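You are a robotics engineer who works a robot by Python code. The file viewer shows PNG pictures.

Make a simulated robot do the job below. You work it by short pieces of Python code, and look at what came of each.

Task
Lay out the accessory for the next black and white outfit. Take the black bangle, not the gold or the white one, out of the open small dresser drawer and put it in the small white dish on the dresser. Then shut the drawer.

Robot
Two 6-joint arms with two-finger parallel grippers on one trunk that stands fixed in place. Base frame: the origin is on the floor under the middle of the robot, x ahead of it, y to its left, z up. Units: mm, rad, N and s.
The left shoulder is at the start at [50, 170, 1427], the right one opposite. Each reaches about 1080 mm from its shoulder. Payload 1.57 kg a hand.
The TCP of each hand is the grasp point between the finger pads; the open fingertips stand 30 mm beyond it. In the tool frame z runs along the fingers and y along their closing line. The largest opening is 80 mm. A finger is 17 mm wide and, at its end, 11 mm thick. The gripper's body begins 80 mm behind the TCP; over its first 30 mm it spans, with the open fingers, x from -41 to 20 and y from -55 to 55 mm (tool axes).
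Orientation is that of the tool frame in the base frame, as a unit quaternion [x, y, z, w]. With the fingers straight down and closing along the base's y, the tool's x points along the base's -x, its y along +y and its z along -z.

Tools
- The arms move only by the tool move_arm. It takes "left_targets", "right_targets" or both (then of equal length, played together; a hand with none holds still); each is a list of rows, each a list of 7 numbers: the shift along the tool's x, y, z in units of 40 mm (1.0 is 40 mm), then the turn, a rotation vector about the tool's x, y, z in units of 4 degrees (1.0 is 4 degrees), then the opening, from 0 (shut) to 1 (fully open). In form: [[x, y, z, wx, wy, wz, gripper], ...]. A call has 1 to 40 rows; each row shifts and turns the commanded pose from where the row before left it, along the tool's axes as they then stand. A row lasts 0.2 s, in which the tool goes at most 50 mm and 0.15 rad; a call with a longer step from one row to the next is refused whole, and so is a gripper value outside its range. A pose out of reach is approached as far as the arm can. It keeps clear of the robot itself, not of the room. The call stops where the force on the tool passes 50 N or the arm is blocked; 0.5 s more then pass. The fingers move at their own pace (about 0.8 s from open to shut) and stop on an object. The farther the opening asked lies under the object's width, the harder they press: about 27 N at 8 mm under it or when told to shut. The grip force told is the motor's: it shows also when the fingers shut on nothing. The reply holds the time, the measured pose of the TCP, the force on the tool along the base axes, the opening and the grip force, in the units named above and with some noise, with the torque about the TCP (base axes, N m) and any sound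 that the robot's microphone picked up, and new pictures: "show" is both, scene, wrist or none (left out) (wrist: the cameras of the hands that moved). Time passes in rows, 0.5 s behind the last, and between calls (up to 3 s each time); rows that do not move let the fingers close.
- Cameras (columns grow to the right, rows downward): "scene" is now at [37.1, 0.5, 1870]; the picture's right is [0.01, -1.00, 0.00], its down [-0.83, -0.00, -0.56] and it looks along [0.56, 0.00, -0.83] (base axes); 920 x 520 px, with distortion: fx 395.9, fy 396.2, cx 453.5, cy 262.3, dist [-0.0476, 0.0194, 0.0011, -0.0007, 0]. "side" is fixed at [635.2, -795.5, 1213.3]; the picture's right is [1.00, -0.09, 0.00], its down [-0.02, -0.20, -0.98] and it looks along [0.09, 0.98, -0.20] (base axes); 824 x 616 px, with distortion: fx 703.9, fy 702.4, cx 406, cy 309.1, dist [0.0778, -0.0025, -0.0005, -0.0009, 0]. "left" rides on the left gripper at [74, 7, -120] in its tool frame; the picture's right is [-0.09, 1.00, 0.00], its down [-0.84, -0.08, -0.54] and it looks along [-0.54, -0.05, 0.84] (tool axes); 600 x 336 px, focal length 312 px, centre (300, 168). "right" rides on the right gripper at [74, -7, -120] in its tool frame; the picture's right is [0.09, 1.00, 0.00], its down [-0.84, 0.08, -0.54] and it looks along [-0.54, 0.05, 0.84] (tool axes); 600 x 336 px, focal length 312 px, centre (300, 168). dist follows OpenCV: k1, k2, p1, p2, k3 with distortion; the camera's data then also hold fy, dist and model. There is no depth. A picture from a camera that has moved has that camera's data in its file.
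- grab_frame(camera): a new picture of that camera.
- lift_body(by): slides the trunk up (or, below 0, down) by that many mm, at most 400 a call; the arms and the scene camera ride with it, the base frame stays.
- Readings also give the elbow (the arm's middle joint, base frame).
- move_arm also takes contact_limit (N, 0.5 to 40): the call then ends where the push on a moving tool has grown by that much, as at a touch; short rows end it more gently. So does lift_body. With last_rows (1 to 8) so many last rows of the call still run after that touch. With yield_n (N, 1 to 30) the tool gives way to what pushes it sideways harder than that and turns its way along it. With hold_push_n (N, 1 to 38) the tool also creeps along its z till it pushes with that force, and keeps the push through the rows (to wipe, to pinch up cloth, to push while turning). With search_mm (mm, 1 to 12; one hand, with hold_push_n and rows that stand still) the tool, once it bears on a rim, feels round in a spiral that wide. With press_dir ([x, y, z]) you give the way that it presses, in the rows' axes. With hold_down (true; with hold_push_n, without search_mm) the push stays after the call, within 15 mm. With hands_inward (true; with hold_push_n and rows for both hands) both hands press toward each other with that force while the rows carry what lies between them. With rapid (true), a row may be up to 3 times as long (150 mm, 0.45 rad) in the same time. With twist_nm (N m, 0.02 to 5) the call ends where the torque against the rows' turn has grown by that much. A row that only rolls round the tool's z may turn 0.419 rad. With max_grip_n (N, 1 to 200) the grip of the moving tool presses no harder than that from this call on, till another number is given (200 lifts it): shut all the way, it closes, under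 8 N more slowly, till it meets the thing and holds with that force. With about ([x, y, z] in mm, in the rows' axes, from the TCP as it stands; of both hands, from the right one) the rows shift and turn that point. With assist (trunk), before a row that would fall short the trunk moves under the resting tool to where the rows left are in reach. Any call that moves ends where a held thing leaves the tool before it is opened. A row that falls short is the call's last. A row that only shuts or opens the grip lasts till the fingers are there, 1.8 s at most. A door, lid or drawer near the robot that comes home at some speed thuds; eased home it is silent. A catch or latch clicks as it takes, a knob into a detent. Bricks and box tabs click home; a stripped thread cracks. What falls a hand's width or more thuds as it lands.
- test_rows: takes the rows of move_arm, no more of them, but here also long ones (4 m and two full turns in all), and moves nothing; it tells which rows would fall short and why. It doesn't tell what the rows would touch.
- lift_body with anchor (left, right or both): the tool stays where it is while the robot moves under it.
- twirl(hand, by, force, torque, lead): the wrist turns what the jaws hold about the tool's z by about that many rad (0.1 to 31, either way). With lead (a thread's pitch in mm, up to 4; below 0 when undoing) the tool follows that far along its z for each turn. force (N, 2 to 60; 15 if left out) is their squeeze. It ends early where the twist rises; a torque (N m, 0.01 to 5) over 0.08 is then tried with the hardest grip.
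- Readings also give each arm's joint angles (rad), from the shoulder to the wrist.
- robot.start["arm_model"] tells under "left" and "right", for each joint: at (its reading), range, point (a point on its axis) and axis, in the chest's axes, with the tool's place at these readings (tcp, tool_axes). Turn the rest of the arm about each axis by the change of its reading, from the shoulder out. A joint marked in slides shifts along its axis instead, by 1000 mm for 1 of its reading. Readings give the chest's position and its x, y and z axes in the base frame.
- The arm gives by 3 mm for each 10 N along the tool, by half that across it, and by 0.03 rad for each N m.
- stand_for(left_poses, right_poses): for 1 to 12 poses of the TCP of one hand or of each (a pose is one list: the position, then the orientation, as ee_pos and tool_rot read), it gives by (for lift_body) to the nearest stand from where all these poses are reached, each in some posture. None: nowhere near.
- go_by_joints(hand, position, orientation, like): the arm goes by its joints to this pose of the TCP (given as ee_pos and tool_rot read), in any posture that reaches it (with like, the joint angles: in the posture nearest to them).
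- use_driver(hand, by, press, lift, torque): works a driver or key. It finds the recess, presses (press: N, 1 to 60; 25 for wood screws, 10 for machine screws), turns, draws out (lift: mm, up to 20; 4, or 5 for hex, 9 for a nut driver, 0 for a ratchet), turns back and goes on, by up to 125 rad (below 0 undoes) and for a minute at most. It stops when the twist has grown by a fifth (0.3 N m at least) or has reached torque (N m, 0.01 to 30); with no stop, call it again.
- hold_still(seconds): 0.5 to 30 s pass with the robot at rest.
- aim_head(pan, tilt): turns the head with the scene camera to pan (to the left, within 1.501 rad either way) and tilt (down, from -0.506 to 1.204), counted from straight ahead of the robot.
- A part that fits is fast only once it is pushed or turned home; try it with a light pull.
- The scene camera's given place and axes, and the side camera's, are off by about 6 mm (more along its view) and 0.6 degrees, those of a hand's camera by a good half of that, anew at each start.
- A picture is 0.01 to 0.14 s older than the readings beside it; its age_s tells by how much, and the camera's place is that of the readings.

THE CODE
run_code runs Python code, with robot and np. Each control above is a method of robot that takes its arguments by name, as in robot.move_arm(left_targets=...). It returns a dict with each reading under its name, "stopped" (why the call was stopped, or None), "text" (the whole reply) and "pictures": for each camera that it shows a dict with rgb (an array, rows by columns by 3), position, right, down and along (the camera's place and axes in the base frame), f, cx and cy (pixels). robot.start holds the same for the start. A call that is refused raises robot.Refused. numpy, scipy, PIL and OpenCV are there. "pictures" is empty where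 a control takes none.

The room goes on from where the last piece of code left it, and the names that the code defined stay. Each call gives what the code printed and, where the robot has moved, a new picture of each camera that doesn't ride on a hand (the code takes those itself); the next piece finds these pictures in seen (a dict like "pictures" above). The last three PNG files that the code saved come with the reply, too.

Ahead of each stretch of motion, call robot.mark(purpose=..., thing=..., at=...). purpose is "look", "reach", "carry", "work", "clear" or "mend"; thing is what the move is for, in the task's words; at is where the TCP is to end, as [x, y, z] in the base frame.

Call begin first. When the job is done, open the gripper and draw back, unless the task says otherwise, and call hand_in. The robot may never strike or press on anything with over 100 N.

Request:
begin()

```text
The code runs in /workdir/runs/start0.
t: 0.0
left_ee_pos: [794.0, 170.0, 1205.0]
left_tool_rot: [0.0, 1.0, 0.0, -0.001]
left_ft_force: [-0.1, -0.1, 0.0]
left_moment: [0.02, 0.03, 0.01]
left_opening: 80.2
left_grasp_force: 0.0
left_joint angles: [0.0, 0.0, 0.15, 0.192, 0.0, -1.571, 0.0]
left_elbow: [692.1, 170.3, 1421.8]
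right_ee_pos: [643.7, -128.8, 1204.1]
right_tool_rot: [0.0, 1.0, 0.0, -0.001]
right_ft_force: [-0.1, 0.0, 0.1]
right_moment: [0.02, -0.01, 0.0]
right_opening: 79.9
right_grasp_force: 0.1
right_joint angles: [-0.07, 0.0, 0.096, 0.096, 0.0, -1.571, 0.07]
right_elbow: [539.0, -137.1, 1429.6]
trunk travel left (down, up): [-932.0, 38.0]
chest position: [2.6, 0.3, 1426.2]
chest axes: [[1.0, 0.0, -0.0016], [0.0, 1.0, -0.0001], [0.0016, 0.0001, 1.0]]
head pan, tilt: [0.005, 0.979]
at 0 s; pictures: scene, side
```

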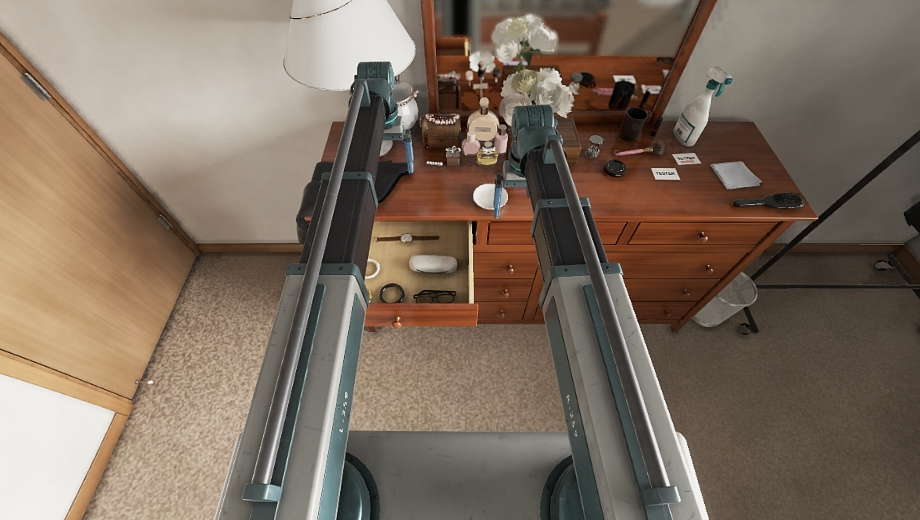

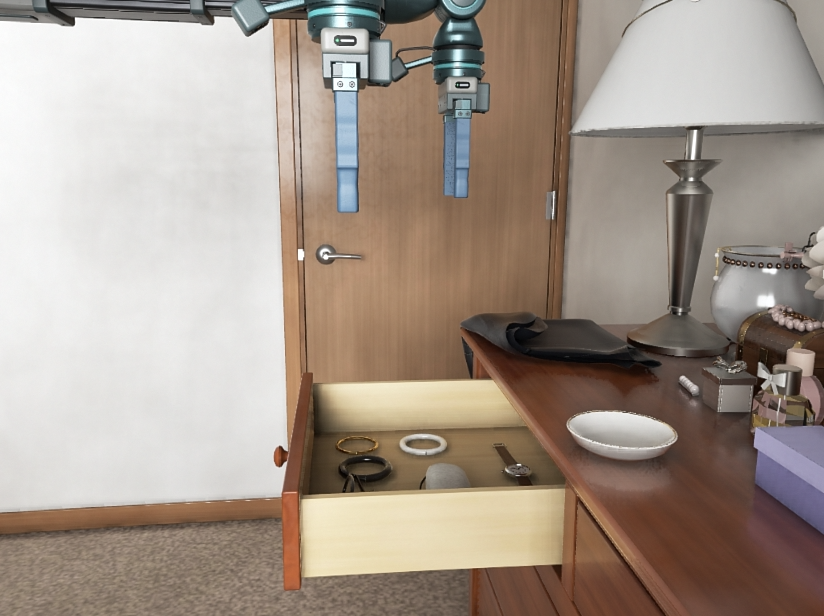

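```python
from PIL import Image
import cv2, json
print(robot.start.keys())
print(json.dumps(robot.start['arm_model'], default=lambda o: np.asarray(o).tolist()))
P={}
for c in ['scene','side','left','right']:
    r=robot.grab_frame(camera=c)
    p=r['pictures'][c]; P[c]=p
    print(c,{k:(v if k!='rgb' else v.shape) for k,v in p.items()})
def crop(p,box,s,name):
    im=Image.fromarray(p['rgb']).crop(box); im=im.resize((int(im.width*s),int(im.height*s)),Image.BICUBIC); im.save(name)
crop(P['scene'],(330,160,550,345),5,'a.png')
crop(P['side'],(260,350,700,600),3,'b.png')
Image.fromarray(np.vstack([P['left']['rgb'],P['right']['rgb']])).resize((1200,1344),Image.BICUBIC).save('c.png')
```

```text
dict_keys(['stopped', 'text', 't', 'left_ee_pos', 'left_tool_rot', 'left_ft_force', 'left_moment', 'left_opening', 'left_grasp_force', 'left_joint angles', 'left_elbow', 'right_ee_pos', 'right_tool_rot', 'right_ft_force', 'right_moment', 'right_opening', 'right_grasp_force', 'right_joint angles', 'right_elbow', 'trunk travel left (down, up)', 'chest position', 'chest axes', 'head pan, tilt', 'pictures', 'arm_model'])
{"left": {"at": [0.0, 0.0, 0.15062, 0.19111, 0.0, -1.57027, 0.0], "range": [[-1.8675, 1.8675], [0.0, 0.0], [0.0, 0.24435], [0.0, 0.24435], [-2.86234, 2.86234], [-2.00713, 2.00713], [-3.00197, 3.00197]], "point": [[47.9, 169.9, -109.2], [47.8, 169.9, 0.8], [478.3, 169.9, 1.5], [689.5, 169.9, 1.8], [689.5, 169.9, 1.8], [789.5, 169.9, 2.0], [789.7, 169.9, -63.0]], "axis": [[-0.0016, -0.0001, 1.0], [0.0, 0.0, 0.0], [1.0, 0.0, 0.0016], [1.0, 0.0, 0.0016], [-1.0, 0.0, -0.0016], [0.0, -1.0, -0.0001], [-0.0021, -0.0001, 1.0]], "slides": [false, false, true, true, false, false, false], "tcp": [790.0, 169.9, -218.0], "tool_axes": [[-1.0, 0.0, -0.0021], [0.0, 1.0, 0.0001], [0.0021,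 0.0001, -1.0]]}, "right": {"at": [-0.06929, 0.00017, 0.09652, 0.09652, -0.00017, -1.57027, 0.06929], "range": [[-1.8675, 1.8675], [0.0, 0.0], [0.0, 0.24435], [0.0, 0.24435], [-2.86234, 2.86234], [-2.00713, 2.00713], [-3.00197, 3.00197]], "point": [[47.9, -170.1, -109.2], [47.8, -170.1, 0.8], [423.4, -144.0, 1.4], [539.6, -135.9, 1.6], [539.6, -135.9, 1.6], [639.4, -129.0, 1.7], [639.5, -129.0, -63.3]], "axis": [[0.0016, 0.0001, -1.0], [0.0, 0.0, 0.0], [0.9976, 0.0692, 0.0016], [0.9976, 0.0692, 0.0016], [0.9976, 0.0692, 0.0016], [0.0692, -0.9976, 0.0001], [0.0021, 0.0, -1.0]], "slides": [false, false, true, true, false, false, false], "tcp": [639.8, -129.0, -218.3], "tool_axes": [[-1.0, 0.0, -0.0021], [0.0, 1.0, 0.0], [0.0021, 0.0, -1.0]]}}
scene {'position': array([3.71e+01, 5.00e-01, 1.87e+03]), 'right': array([ 5.1e-03, -1.0e+00,  1.0e-04]), 'down': array([-0.8312, -0.0043, -0.556 ]), 'along': array([ 0.556 ,  0.0028, -0.8312]), 'f': 395.9, 'cx': 453.5, 'cy': 262.3, 'fy': 396.2, 'dist': array([-0.0476,  0.0194,  0.0011, -0.0007,  0.    ]), 'model': 'radial', 'age_s': 0.019, 'rgb': (520, 920, 3)}
side {'position': array([ 635.2, -795.5, 1213.3]), 'right': array([ 0.9956, -0.0937,  0.    ]), 'down': array([-0.0184, -0.1959, -0.9805]), 'along': array([ 0.0919,  0.9761, -0.1967]), 'f': 703.9, 'cx': 406.0, 'cy': 309.1, 'fy': 702.4, 'dist': array([ 0.0778, -0.0025, -0.0005, -0.0009,  0.    ]), 'model': 'radial', 'age_s': 0.092, 'rgb': (616, 824, 3)}
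left {'position': array([ 720.4,  177.4, 1325.6]), 'right': array([0.0924, 0.9957, 0.0017]), 'down': array([ 0.8375, -0.0786,  0.5408]), 'along': array([ 0.5387, -0.0486, -0.8411]), 'f': 311.7, 'cx': 300.0, 'cy': 168.0, 'age_s': 0.048, 'rgb': (336, 600, 3)}
right {'position': array([ 570.5, -135.6, 1325.9]), 'right': array([-0.0935,  0.9957, -0.0012]), 'down': array([0.8373, 0.0792, 0.5411]), 'along': array([ 0.5388,  0.0496, -0.8409]), 'f': 311.7, 'cx': 300.0, 'cy': 168.0, 'age_s': 0.047, 'rgb': (336, 600, 3)}
at 0 s; pictures: a.png, b.png, c.png
```

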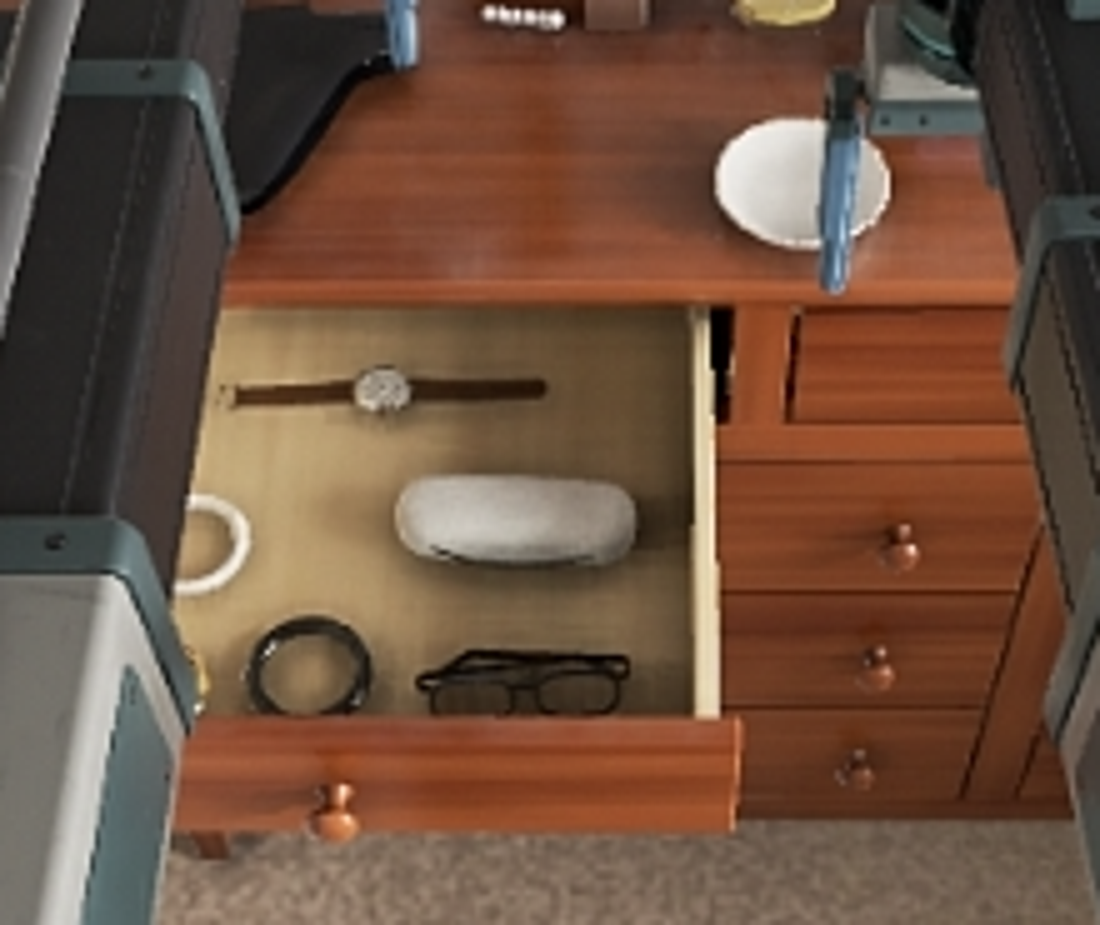

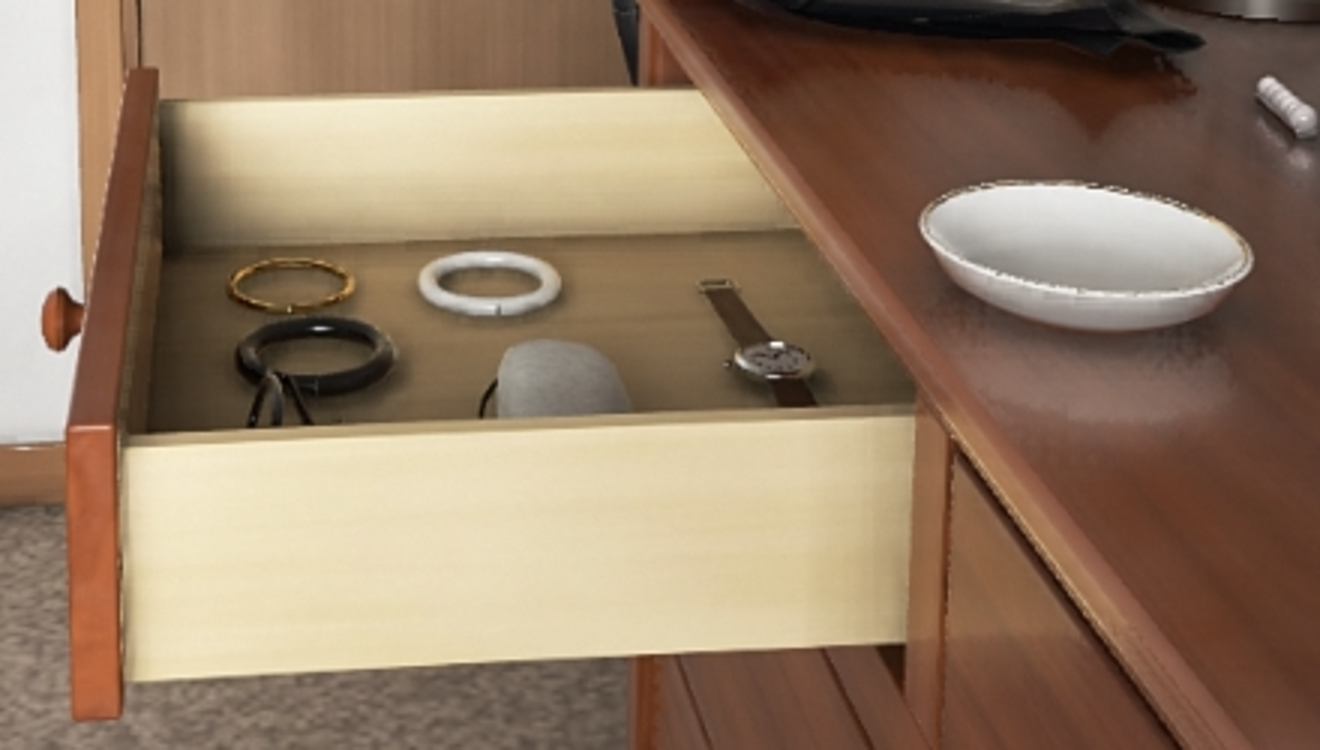

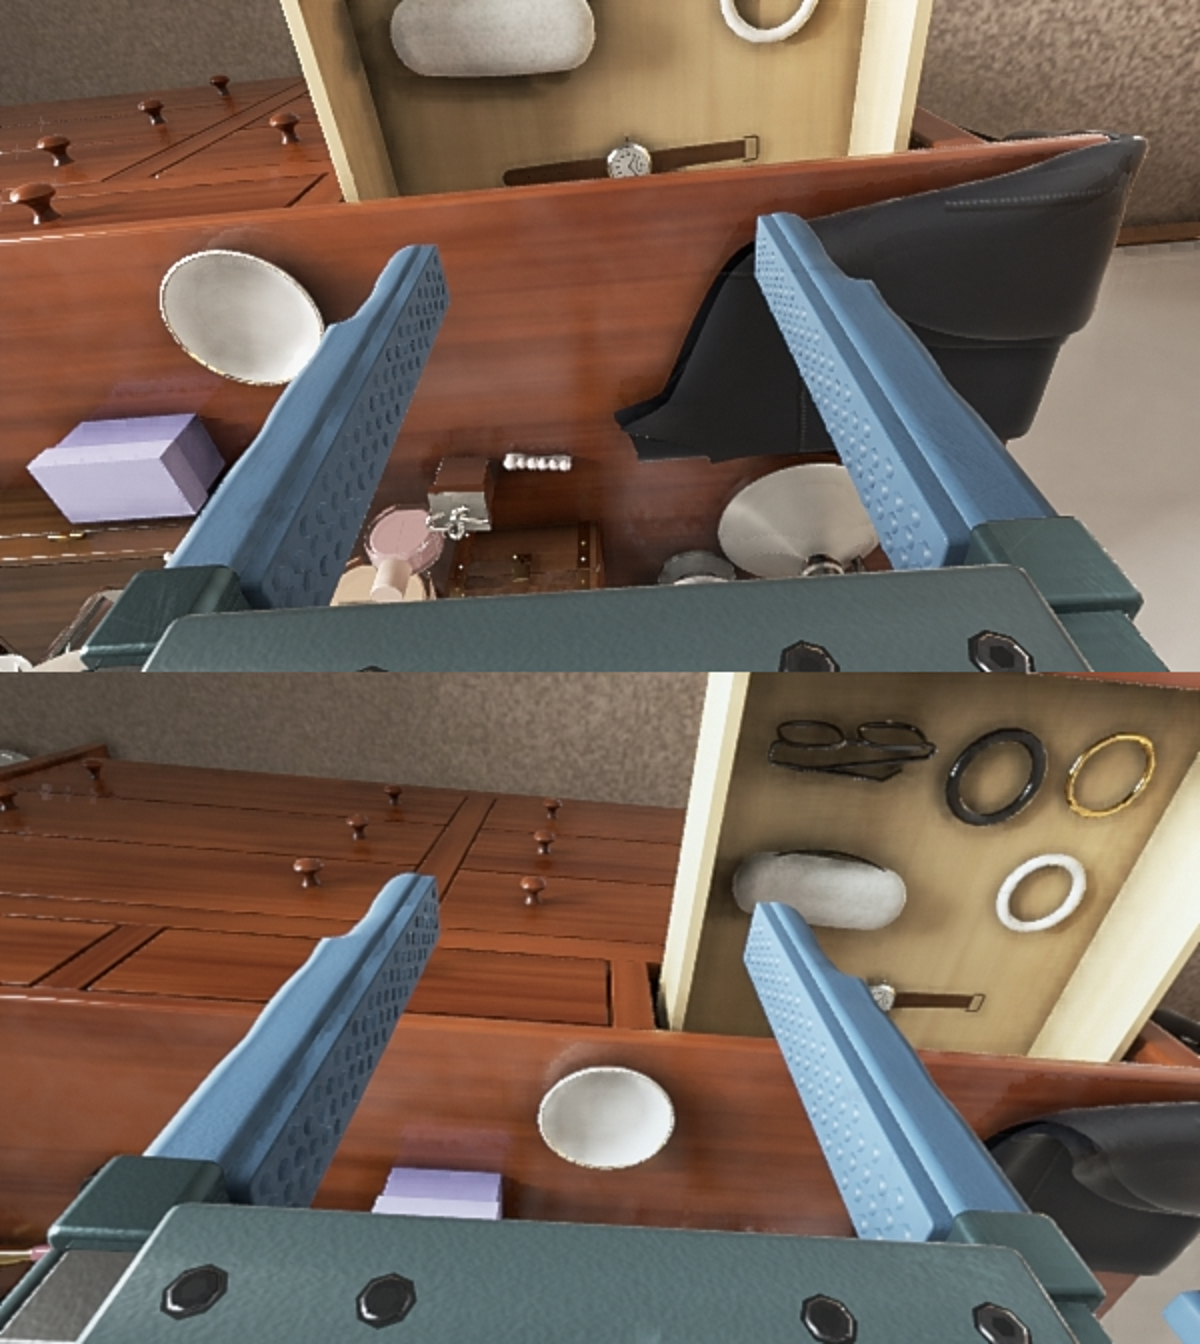

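```python
def ray(p,uv):
    K=np.array([[p['f'],0,p['cx']],[0,p.get('fy',p['f']),p['cy']],[0,0,1.]])
    d=np.array(p['dist'],float) if 'dist' in p else np.zeros(5)
    x,y=cv2.undistortPoints(np.array([[uv]],float),K,d)[0,0]
    v=x*np.array(p['right'])+y*np.array(p['down'])+np.array(p['along'])
    return np.array(p['position'],float),v/np.linalg.norm(v)
def proj(p,X):
    X=np.atleast_2d(X)-p['position']
    R=np.array([p['right'],p['down'],p['along']]); Xc=X@R.T
    K=np.array([[p['f'],0,p['cx']],[0,p.get('fy',p['f']),p['cy']],[0,0,1.]])
    d=np.array(p['dist'],float) if 'dist' in p else np.zeros(5)
    return cv2.projectPoints(Xc.astype(float),np.zeros(3),np.zeros(3),K,d)[0][:,0]
def tri(obs):
    A=np.zeros((3,3));b=np.zeros(3);rs=[]
    for p,uv in obs:
        o,v=ray(p,uv);M=np.eye(3)-np.outer(v,v);A+=M;b+=M@o;rs.append((o,M))
    X=np.linalg.solve(A,b)
    return X.round(1),[round(float(np.linalg.norm(M@(X-o))),1) for o,M in rs]
def onz(p,uv,z):
    o,v=ray(p,uv);return (o+v*(z-o[2])/v[2]).round(1)
S=lambda x,y:(P['scene'],(330+x/5-.5,160+y/5-.5))
D=lambda x,y:(P['side'],(260+x/3-.5,350+y/3-.5))
L=lambda x,y:(P['left'],(x/2-.5,y/2-.5))
R_=lambda x,y:(P['right'],(x/2-.5,(y-672)/2-.5))
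print('black',tri([S(310,668),D(315,353),R_(996,777)]))
print('white',tri([D(490,283),R_(1041,893)]))
print('gold',tri([D(291,285),R_(1111,775)]))
print('watch',tri([S(382,388),D(775,357),L(629,160)]))
print('buckle',tri([S(226,396),D(716,285),L(751,148),R_(977,1002)]))
print('dish',tri([S(802,182),D(1086,240),L(243,317),R_(606,1117)]))
print('knob',tri([S(335,820),D(55,319)]))
print('front corner top right',tri([S(741,718),D(117,428)]))
print('front corner bot right',tri([S(735,831),D(73,720)]))
print('side wall right/ top',tri([S(707,716),D(125,441)]))
crop(P['right'],(340,0,600,200),5,'a.png')
crop(P['side'],(270,420,410,510),9,'b.png')
crop(P['side'],(220,0,560,230),4,'c.png')
```

```text
black (array([661.2, 206.4, 767.8]), [6.9, 5.4, 5.5])
white (array([764.6, 309.1, 758.9]), [3.1, 3.1])
gold (array([654. , 317.8, 759. ]), [3.2, 3.2])
watch (array([892.2, 180.9, 763. ]), [10.7, 6.5, 7.0])
buckle (array([888.5, 293.1, 758.8]), [12.1, 3.8, 7.0, 5.3])
dish (array([ 927.2, -104.7,  935.4]), [9.7, 4.8, 2.1, 6.3])
knob (array([537.7, 172. , 804.1]), [4.5, 4.5])
front corner top right (array([579.8, -64.8, 859.2]), [6.6, 6.6])
front corner bot right (array([561.2, -66.1, 745. ]), [6.5, 6.5])
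side wall right/ top (array([584.2, -46.6, 846.9]), [3.5, 3.5])
at 0 s; pictures: a.png, b.png, c.png
```

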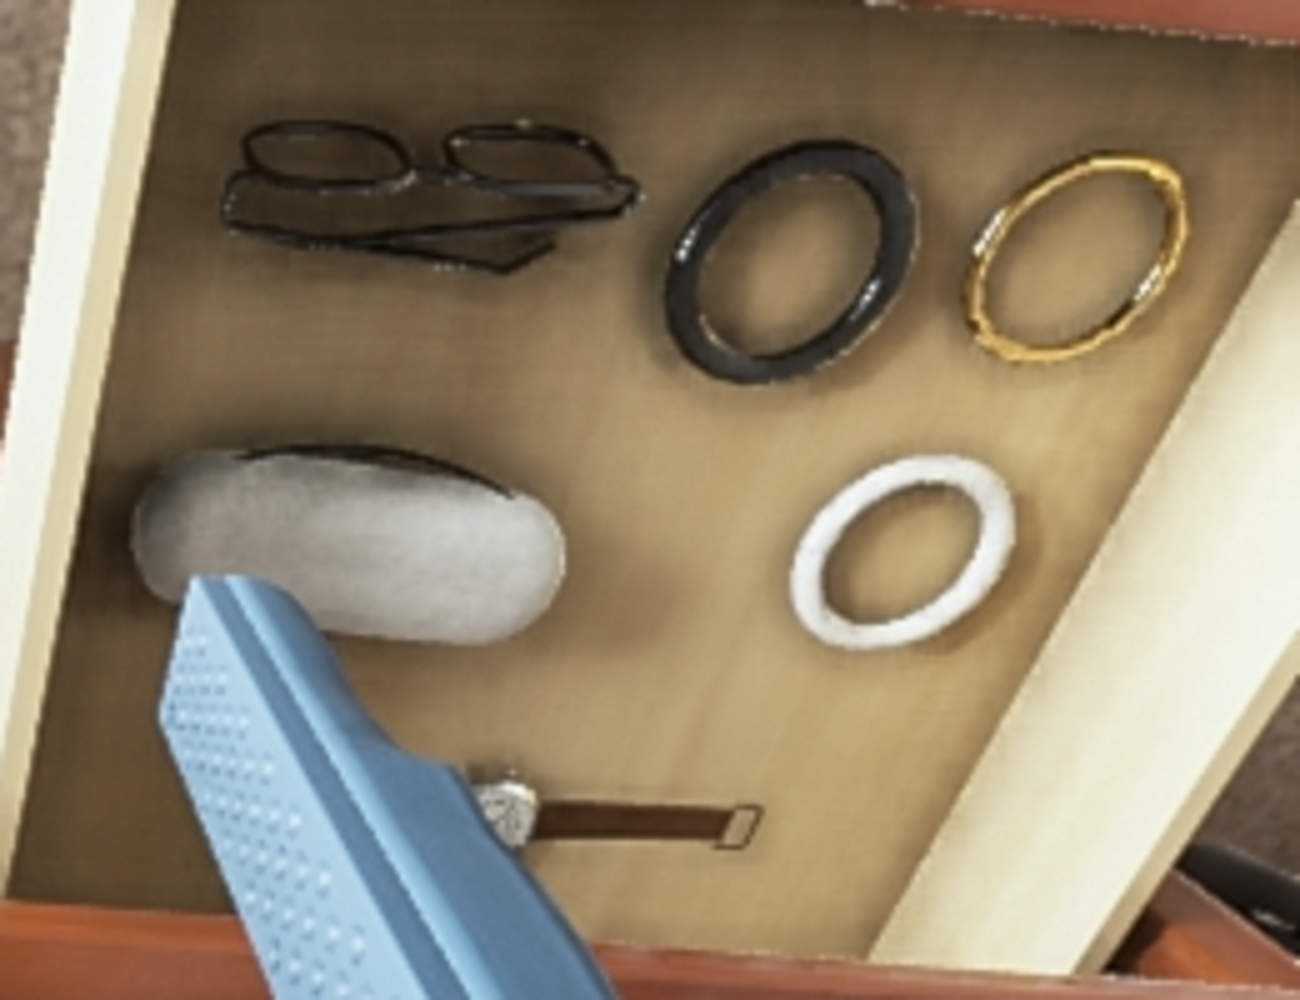

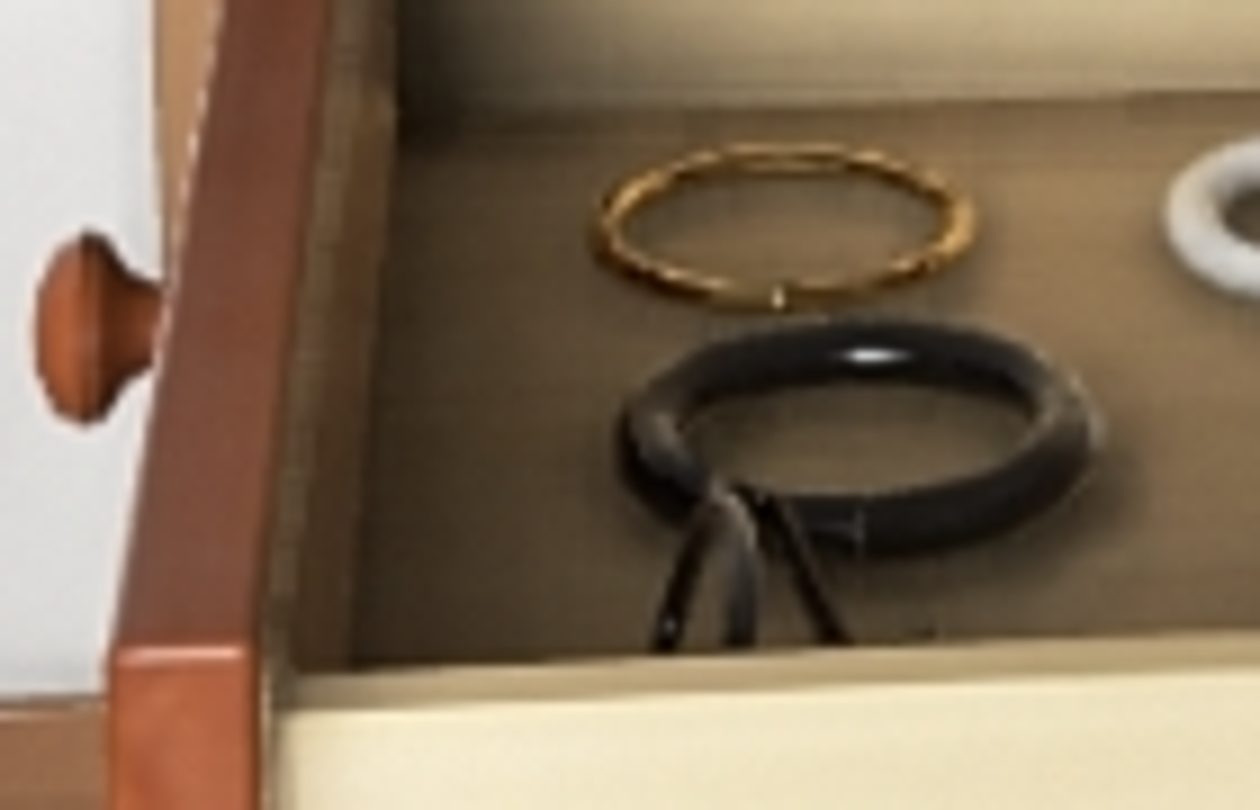

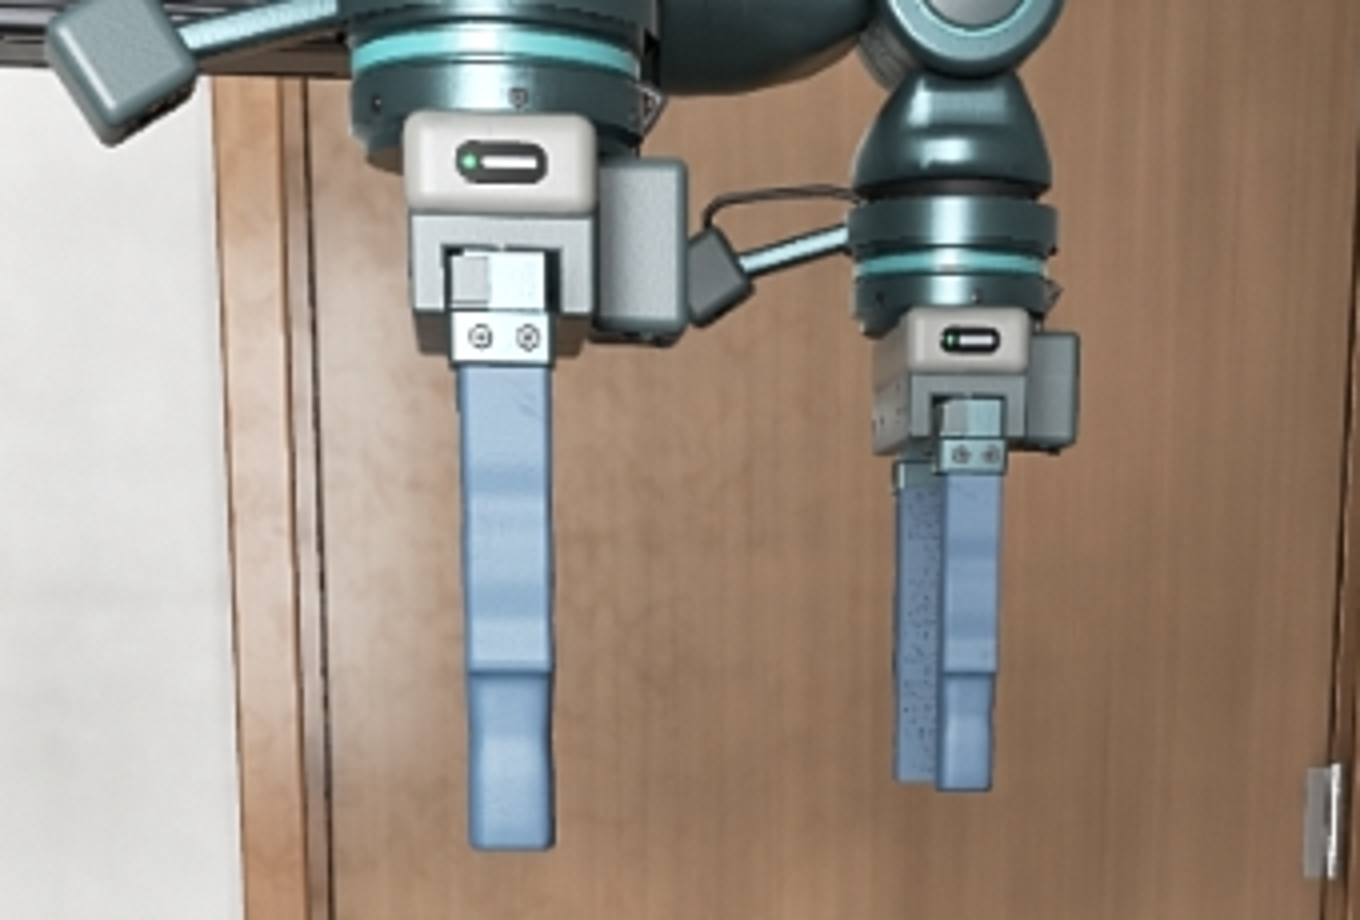

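```python
for c in ['scene','side','left','right']:
    acc=[robot.grab_frame(camera=c)['pictures'][c] for i in range(6)]
    p=dict(acc[0]); p['rgb']=np.mean([a['rgb'] for a in acc],0).round().astype(np.uint8)
    for k in ['position','right','down','along']: p[k]=np.mean([a[k] for a in acc],0)
    P[c]=p
print(robot.test_rows(left_targets=[[0,0,0.5,0,0,0,1]]*8)['text'])
print(robot.test_rows(left_targets=[[0,0,0.5,0,0,0,1]]*8,right_targets=[[0,0,0.5,0,0,0,1]]*8)['text'])
print(robot.stand_for(left_poses=[[690,185,787,0,1,0,0]])['text'])
print(robot.stand_for(left_poses=[[890,-95,950,0,1,0,0]])['text'])
print(robot.stand_for(left_poses=[[927,-140,950,0,1,0,0]])['text'])
crop(P['side'],(550,395,700,485),9,'a.png')
crop(P['left'],(60,80,220,210),8,'b.png')
crop(P['right'],(240,130,380,260),8,'c.png')
```

```text
left hand would fall short: row 1, 2, 3, 4, 5, 6, 7, 8 (row 1: the arm can't take that pose from this posture; short by 20.0 mm and 0.0 rad; no clear posture reaches the last pose from here; with assist the robot looks for a place from which the rows are in reach)
left hand would fall short: row 1, 2, 3, 4, 5, 6, 7, 8 (row 1: the arm can't take that pose from this posture; short by 20.0 mm and 0.0 rad; no clear posture reaches the last pose from here; with assist the robot looks for a place from which the rows are in reach)
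right hand would fall short: row 1, 2, 3, 4, 5, 6, 7, 8 (row 1: the arm can't take that pose from this posture; short by 20.0 mm and 0.0 rad; no clear posture reaches the last pose from here; with assist the robot looks for a place from which the rows are in reach)
by: None
by: None
by: None
at 0 s; pictures: scene, side, a.png, b.png, c.png
```

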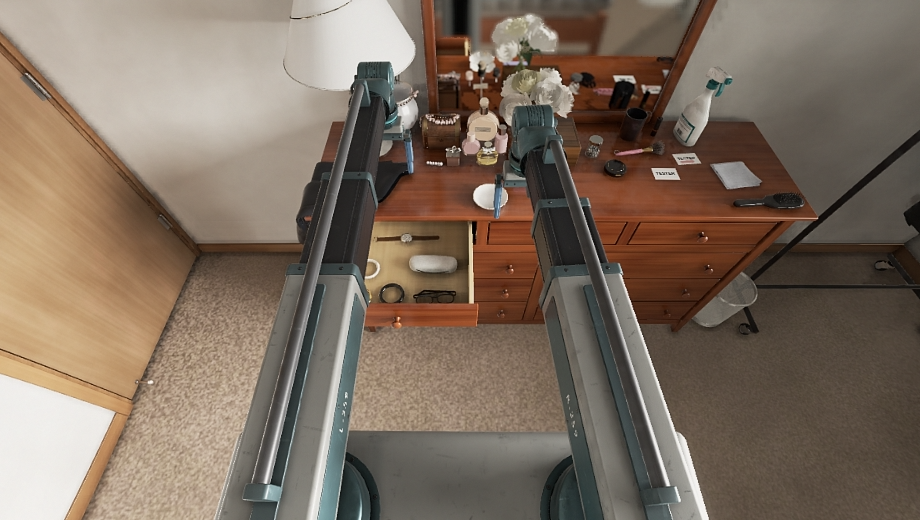

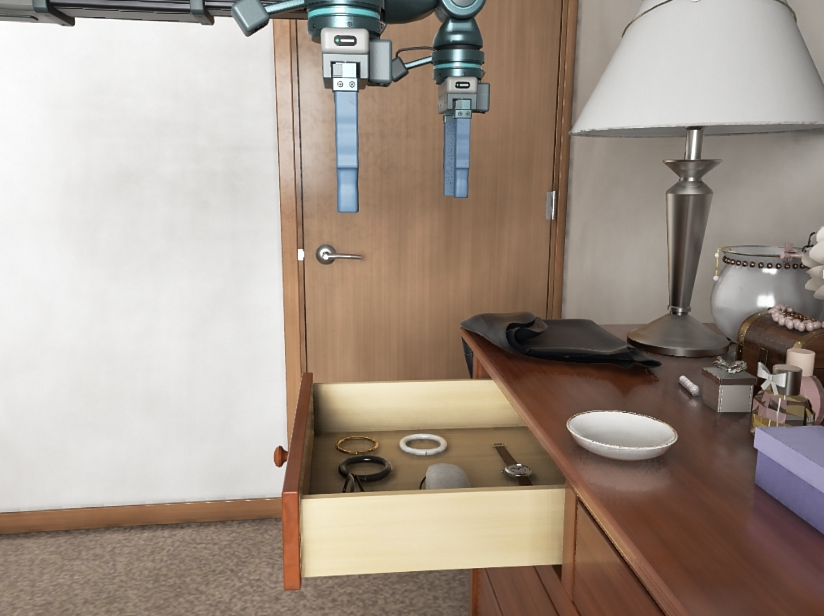

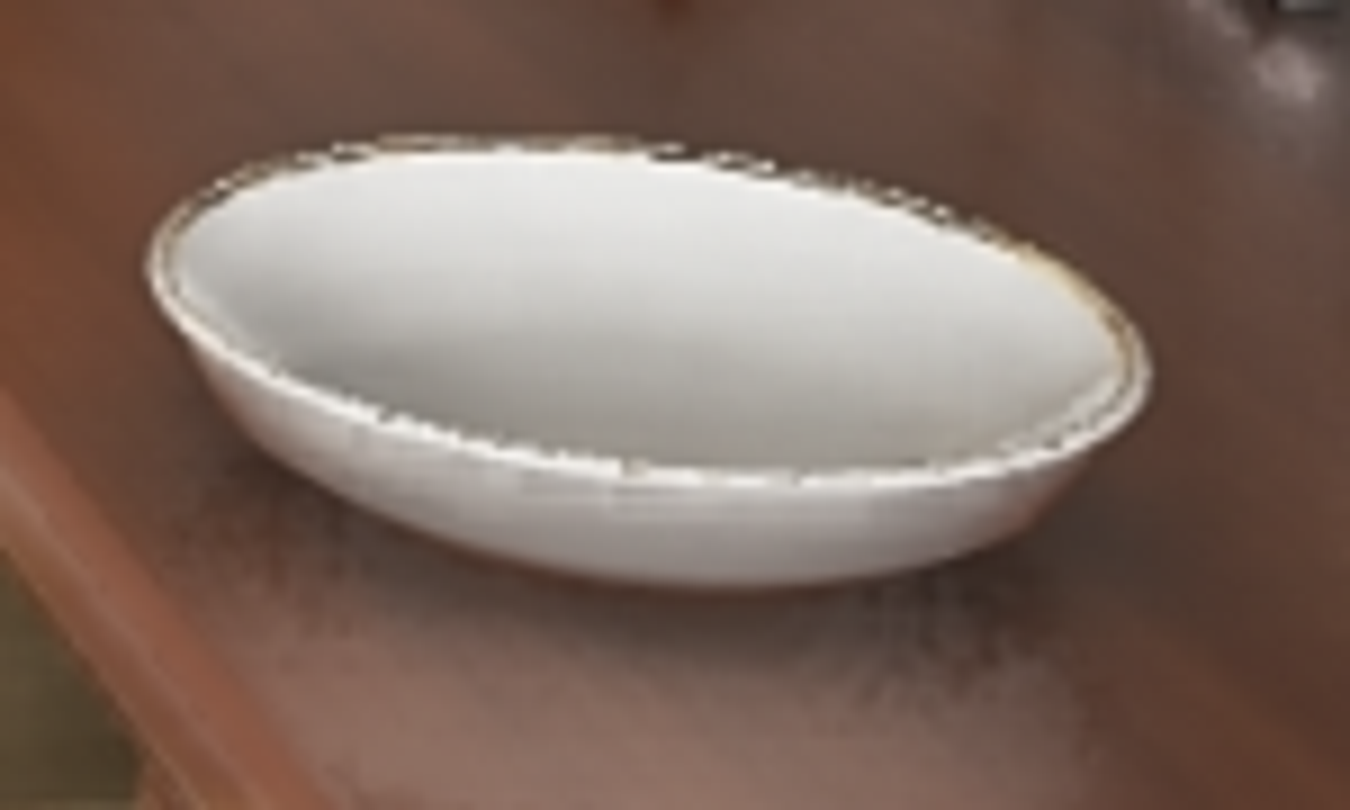

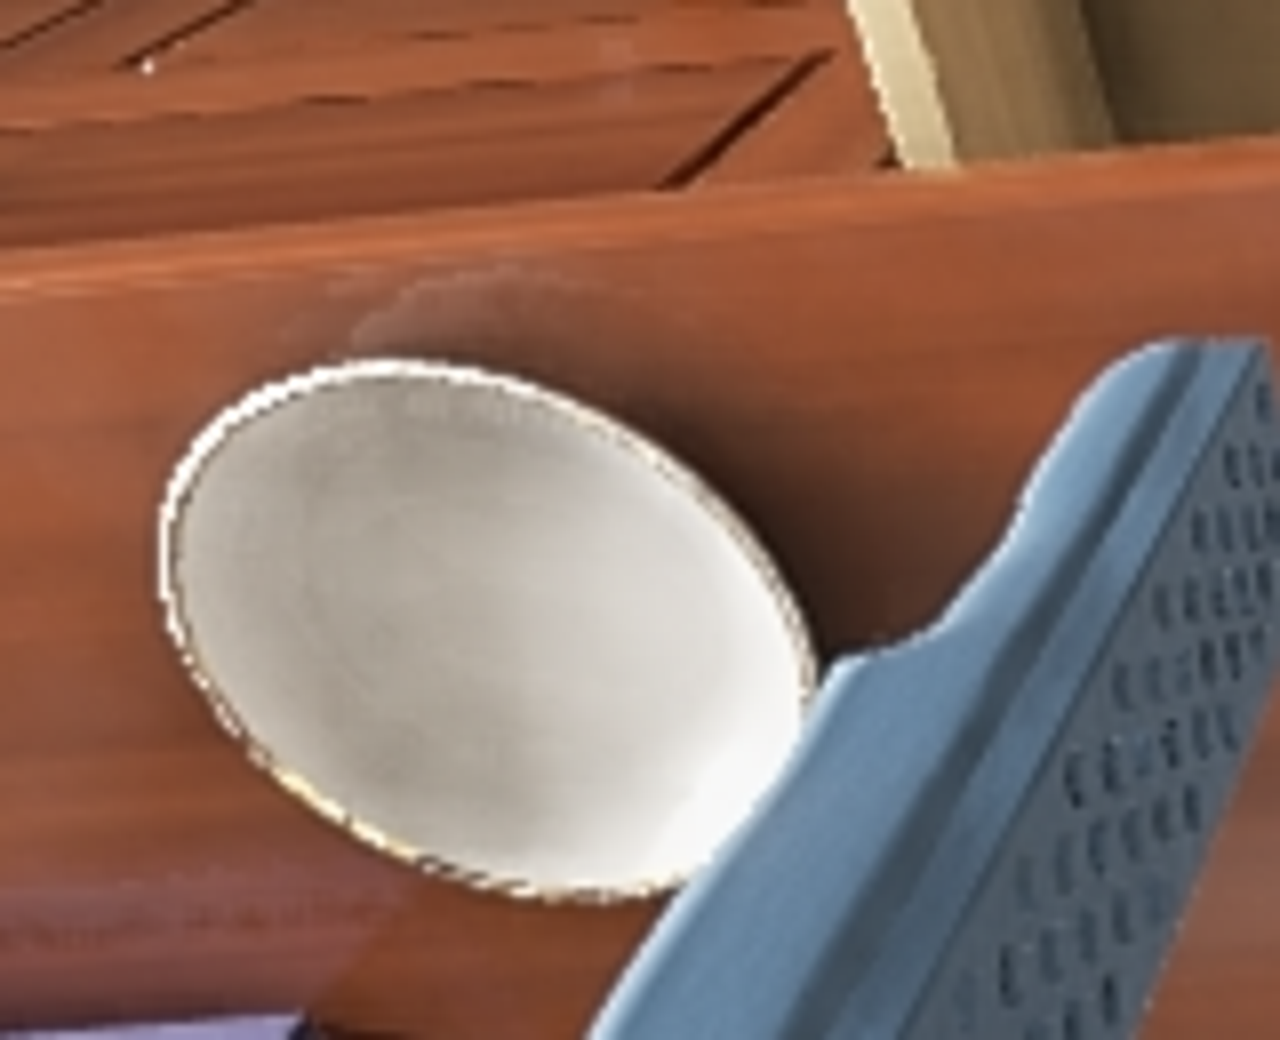

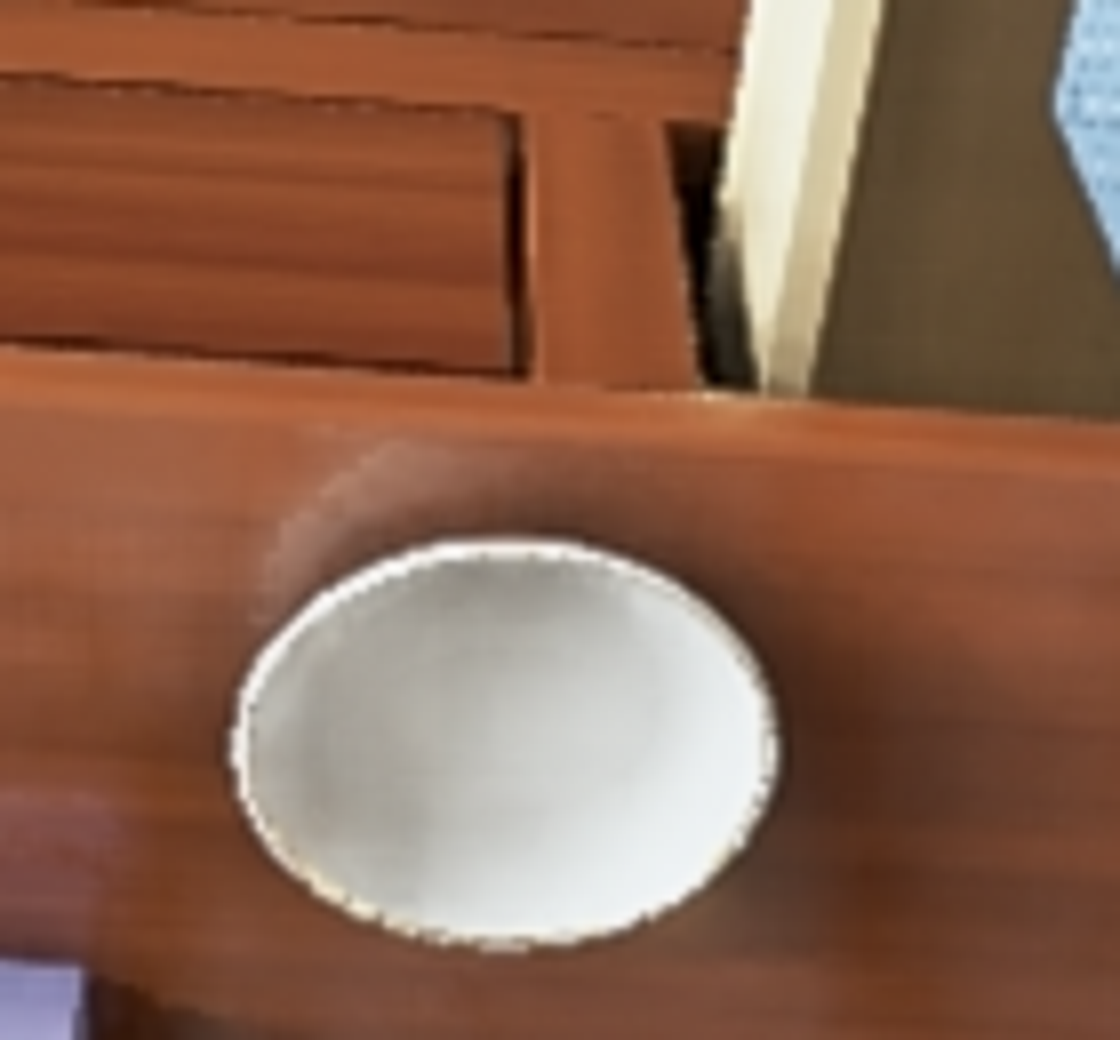

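```python
from scipy.optimize import least_squares
from scipy.spatial.transform import Rotation as Rot
def adj(p,d):
    q=dict(p); Rm=Rot.from_rotvec(d[3:]).as_matrix()
    q['position']=np.array(p['position'])+d[:3]
    for k in ['right','down','along']: q[k]=Rm@np.array(p[k])
    return q
def cc(c,x0,y0,s): return lambda x,y:(c,np.array([x0+x/s-.5,y0+y/s-.5]))
s_=cc('scene',330,160,5); d_=cc('side',260,350,3); l_=cc('left',0,0,2); r_=cc('right',0,-336,2)
ra=cc('right',340,0,5); db=cc('side',270,420,9); dc=cc('side',220,0,4)
da2=cc('side',550,395,9); lb=cc('left',60,80,8); rc=cc('right',240,130,8)
pts={
 'watch':([892,181,763],[s_(382,388),d_(775,357),l_(629,160)]),
 'buckle':([888,293,759],[s_(226,396),d_(716,285),l_(751,148),ra(738,827)]),
 'strap':([892,60,757],[s_(547,387),l_(504,178)]),
 'gold':([654,318,759],[db(785,226),ra(1076,256)]),
 'white':([764,309,759],[d_(490,283),ra(903,551)]),
 'black':([661,206,765],[s_(310,668),db(860,436),ra(792,261)]),
 'knob':([537,172,804],[s_(335,820),db(85,327)]),
 'fr_top':([565,-65,860],[s_(742,737),db(115,652)]),
 'fr_bot':([565,-65,745],[s_(735,831),d_(73,720)]),
 'hole_bot':([880,-65,745],[s_(729,424),rc(667,122),d_(902,692)]),
 'mid_bot':([880,-115,745],[s_(786,423),rc(520,113),lb(830,52)]),
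 'k1':([850,-200,620],[s_(902,555),r_(533,886),l_(284,121)]),
 'k2':([850,-200,420],[s_(877,675),r_(543,837)]),
}
rim=[da2(148,268),da2(300,160),da2(520,136),da2(800,168),da2(1030,247),da2(1152,372),da2(1050,460),da2(780,490),da2(450,452),da2(230,365),
 lb(158,560),lb(250,398),lb(410,358),lb(650,435),lb(815,670),lb(590,905),lb(350,838),lb(215,725),
 rc(230,750),rc(320,595),rc(510,536),rc(700,610),rc(779,750),rc(700,890),rc(505,951),rc(310,890),
 s_(715,183),s_(800,118),s_(890,185),s_(803,247)]
fixed=[([643.7,-128.8-46,1174.1],dc(512,851)),([794,170-46,1175],dc(965,790)),([794,170+46,1175],dc(919,781))]
cams=['scene','side','left','right']; names=list(pts)
def unpack(x): return {c:adj(P[c],x[6*i:6*i+6]) for i,c in enumerate(cams)}
def res(x):
    C=unpack(x); r=[]
    for i,c in enumerate(cams):
        k=1 if i<2 else .55
        r+=list(x[6*i:6*i+3]/(4.5*k))+list(x[6*i+3:6*i+6]/(0.007*k))
    for j,n in enumerate(names):
        X=x[28+3*j:31+3*j]
        for c,uv in pts[n][1]: r+=list((proj(C[c],X)[0]-uv)/0.7)
    for X,(c,uv) in fixed: r+=list((proj(C[c],np.array(X))[0]-uv)/1.0)
    cx,cy,cz,rr=x[24:28]
    for c,uv in rim:
        o,v=ray(C[c],uv);Q=o+v*(cz-o[2])/v[2]; r.append((np.hypot(Q[0]-cx,Q[1]-cy)-rr)/2)
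    return np.array(r)
x0=np.r_[np.zeros(24),927,-105,935,62,np.concatenate([pts[n][0] for n in names])].astype(float)
sol=least_squares(res,x0,loss='soft_l1',x_scale='jac'); x=sol.x; C=unpack(x)
np.set_printoptions(suppress=True,precision=3,linewidth=150)
print(sol.cost,len(sol.fun)); print(x[:24].reshape(4,6)); print('dish',x[24:28])
for j,n in enumerate(names): print(n,x[28+3*j:31+3*j].round(1),[(proj(C[c],x[28+3*j:31+3*j])[0]-uv).round(1) for c,uv in pts[n][1]])
dcam=x[:24].reshape(4,6).copy()
def ortho(p,z,xr,yr,s):
    xs=np.arange(xr[1],xr[0],-1/s); ys=np.arange(yr[1],yr[0],-1/s)
    G=np.stack(list(np.meshgrid(xs,ys,indexing='ij'))+[np.full((len(xs),len(ys)),float(z))],-1)
    uv=proj(p,G.reshape(-1,3)).reshape(len(xs),len(ys),2).astype(np.float32)
    im=cv2.remap(p['rgb'],uv[...,0],uv[...,1],cv2.INTER_CUBIC)
    st=50 if s<4 else 20
    for X in range(int(np.ceil(xr[0]/st))*st,xr[1],st):
        r=int((xr[1]-X)*s); cv2.line(im,(0,r),(im.shape[1],r),(0,200,255),1); cv2.putText(im,str(X),(2,r-2),0,.45,(0,255,255),1)
    for Y in range(int(np.ceil(yr[0]/st))*st,yr[1],st):
        c=int((yr[1]-Y)*s); cv2.line(im,(c,0),(c,im.shape[0]),(0,200,255),1); cv2.putText(im,str(Y),(c+2,12),0,.45,(0,255,255),1)
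    return im
zb=x[28+3*names.index('black')+2]
Image.fromarray(ortho(C['right'],zb,(560,900),(-80,420),2.5)).save('a.png')
Image.fromarray(ortho(C['right'],910,(780,1100),(-350,250),2)).save('b.png')
Image.fromarray(ortho(C['side'],910,(780,1100),(-350,250),2)).save('c.png')
```

```text
13.367646838357304 126
[[-1.359  0.984  2.064  0.007 -0.007  0.005]
 [ 2.306 -0.568 -0.812  0.001  0.004  0.002]
 [ 0.685 -0.602 -3.553 -0.    -0.001  0.   ]
 [ 1.121  0.03  -0.812  0.001  0.    -0.009]]
dish [ 931.13  -100.925  937.469   57.187]
watch [895.4 187.  763.9] [array([-0. , -0.1]), array([-0.9,  0.2]), array([-0. ,  1.5])]
buckle [893.  297.3 757.7] [array([ 0.4, -0.2]), array([0.9, 0.1]), array([-0.1, -0.5]), array([ 0.8, -0.2])]
strap [900.7  70.9 757.6] [array([-0.2,  0.1]), array([-0.1,  0.1])]
gold [655.9 315.7 759.7] [array([-0.2,  0. ]), array([-0. ,  0.2])]
white [765.6 305.9 760.4] [array([-0.2,  0.1]), array([-0. ,  0.2])]
black [666.1 216.4 762.2] [array([-0.2,  0.5]), array([-0.4, -0.1]), array([-0.2,  0.6])]
knob [541.5 183.  801.8] [array([0.1, 0.2]), array([ 0.1, -0.1])]
fr_top [567.2 -56.3 859.7] [array([0.1, 0.5]), array([ 0.1, -0.1])]
fr_bot [565.3 -56.6 742.3] [array([-0.1, -0.2]), array([-0.,  0.])]
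hole_bot [885.2 -59.7 736.2] [array([ 0., -0.]), array([ 0. , -0.3]), array([ 0.1, -0.1])]
mid_bot [886.6 -99.6 736.4] [array([-0.3, -0.1]), array([-0.2,  0.1]), array([ 0. , -0.1])]
k1 [ 864.1 -194.8  598.3] [array([-0.7, -0.1]), array([-0.1, -0.5]), array([-0.1,  0.4])]
k2 [ 861.3 -196.4  416.5] [array([0., 0.]), array([0., 0.])]
at 0 s; pictures: a.png, b.png, c.png
```

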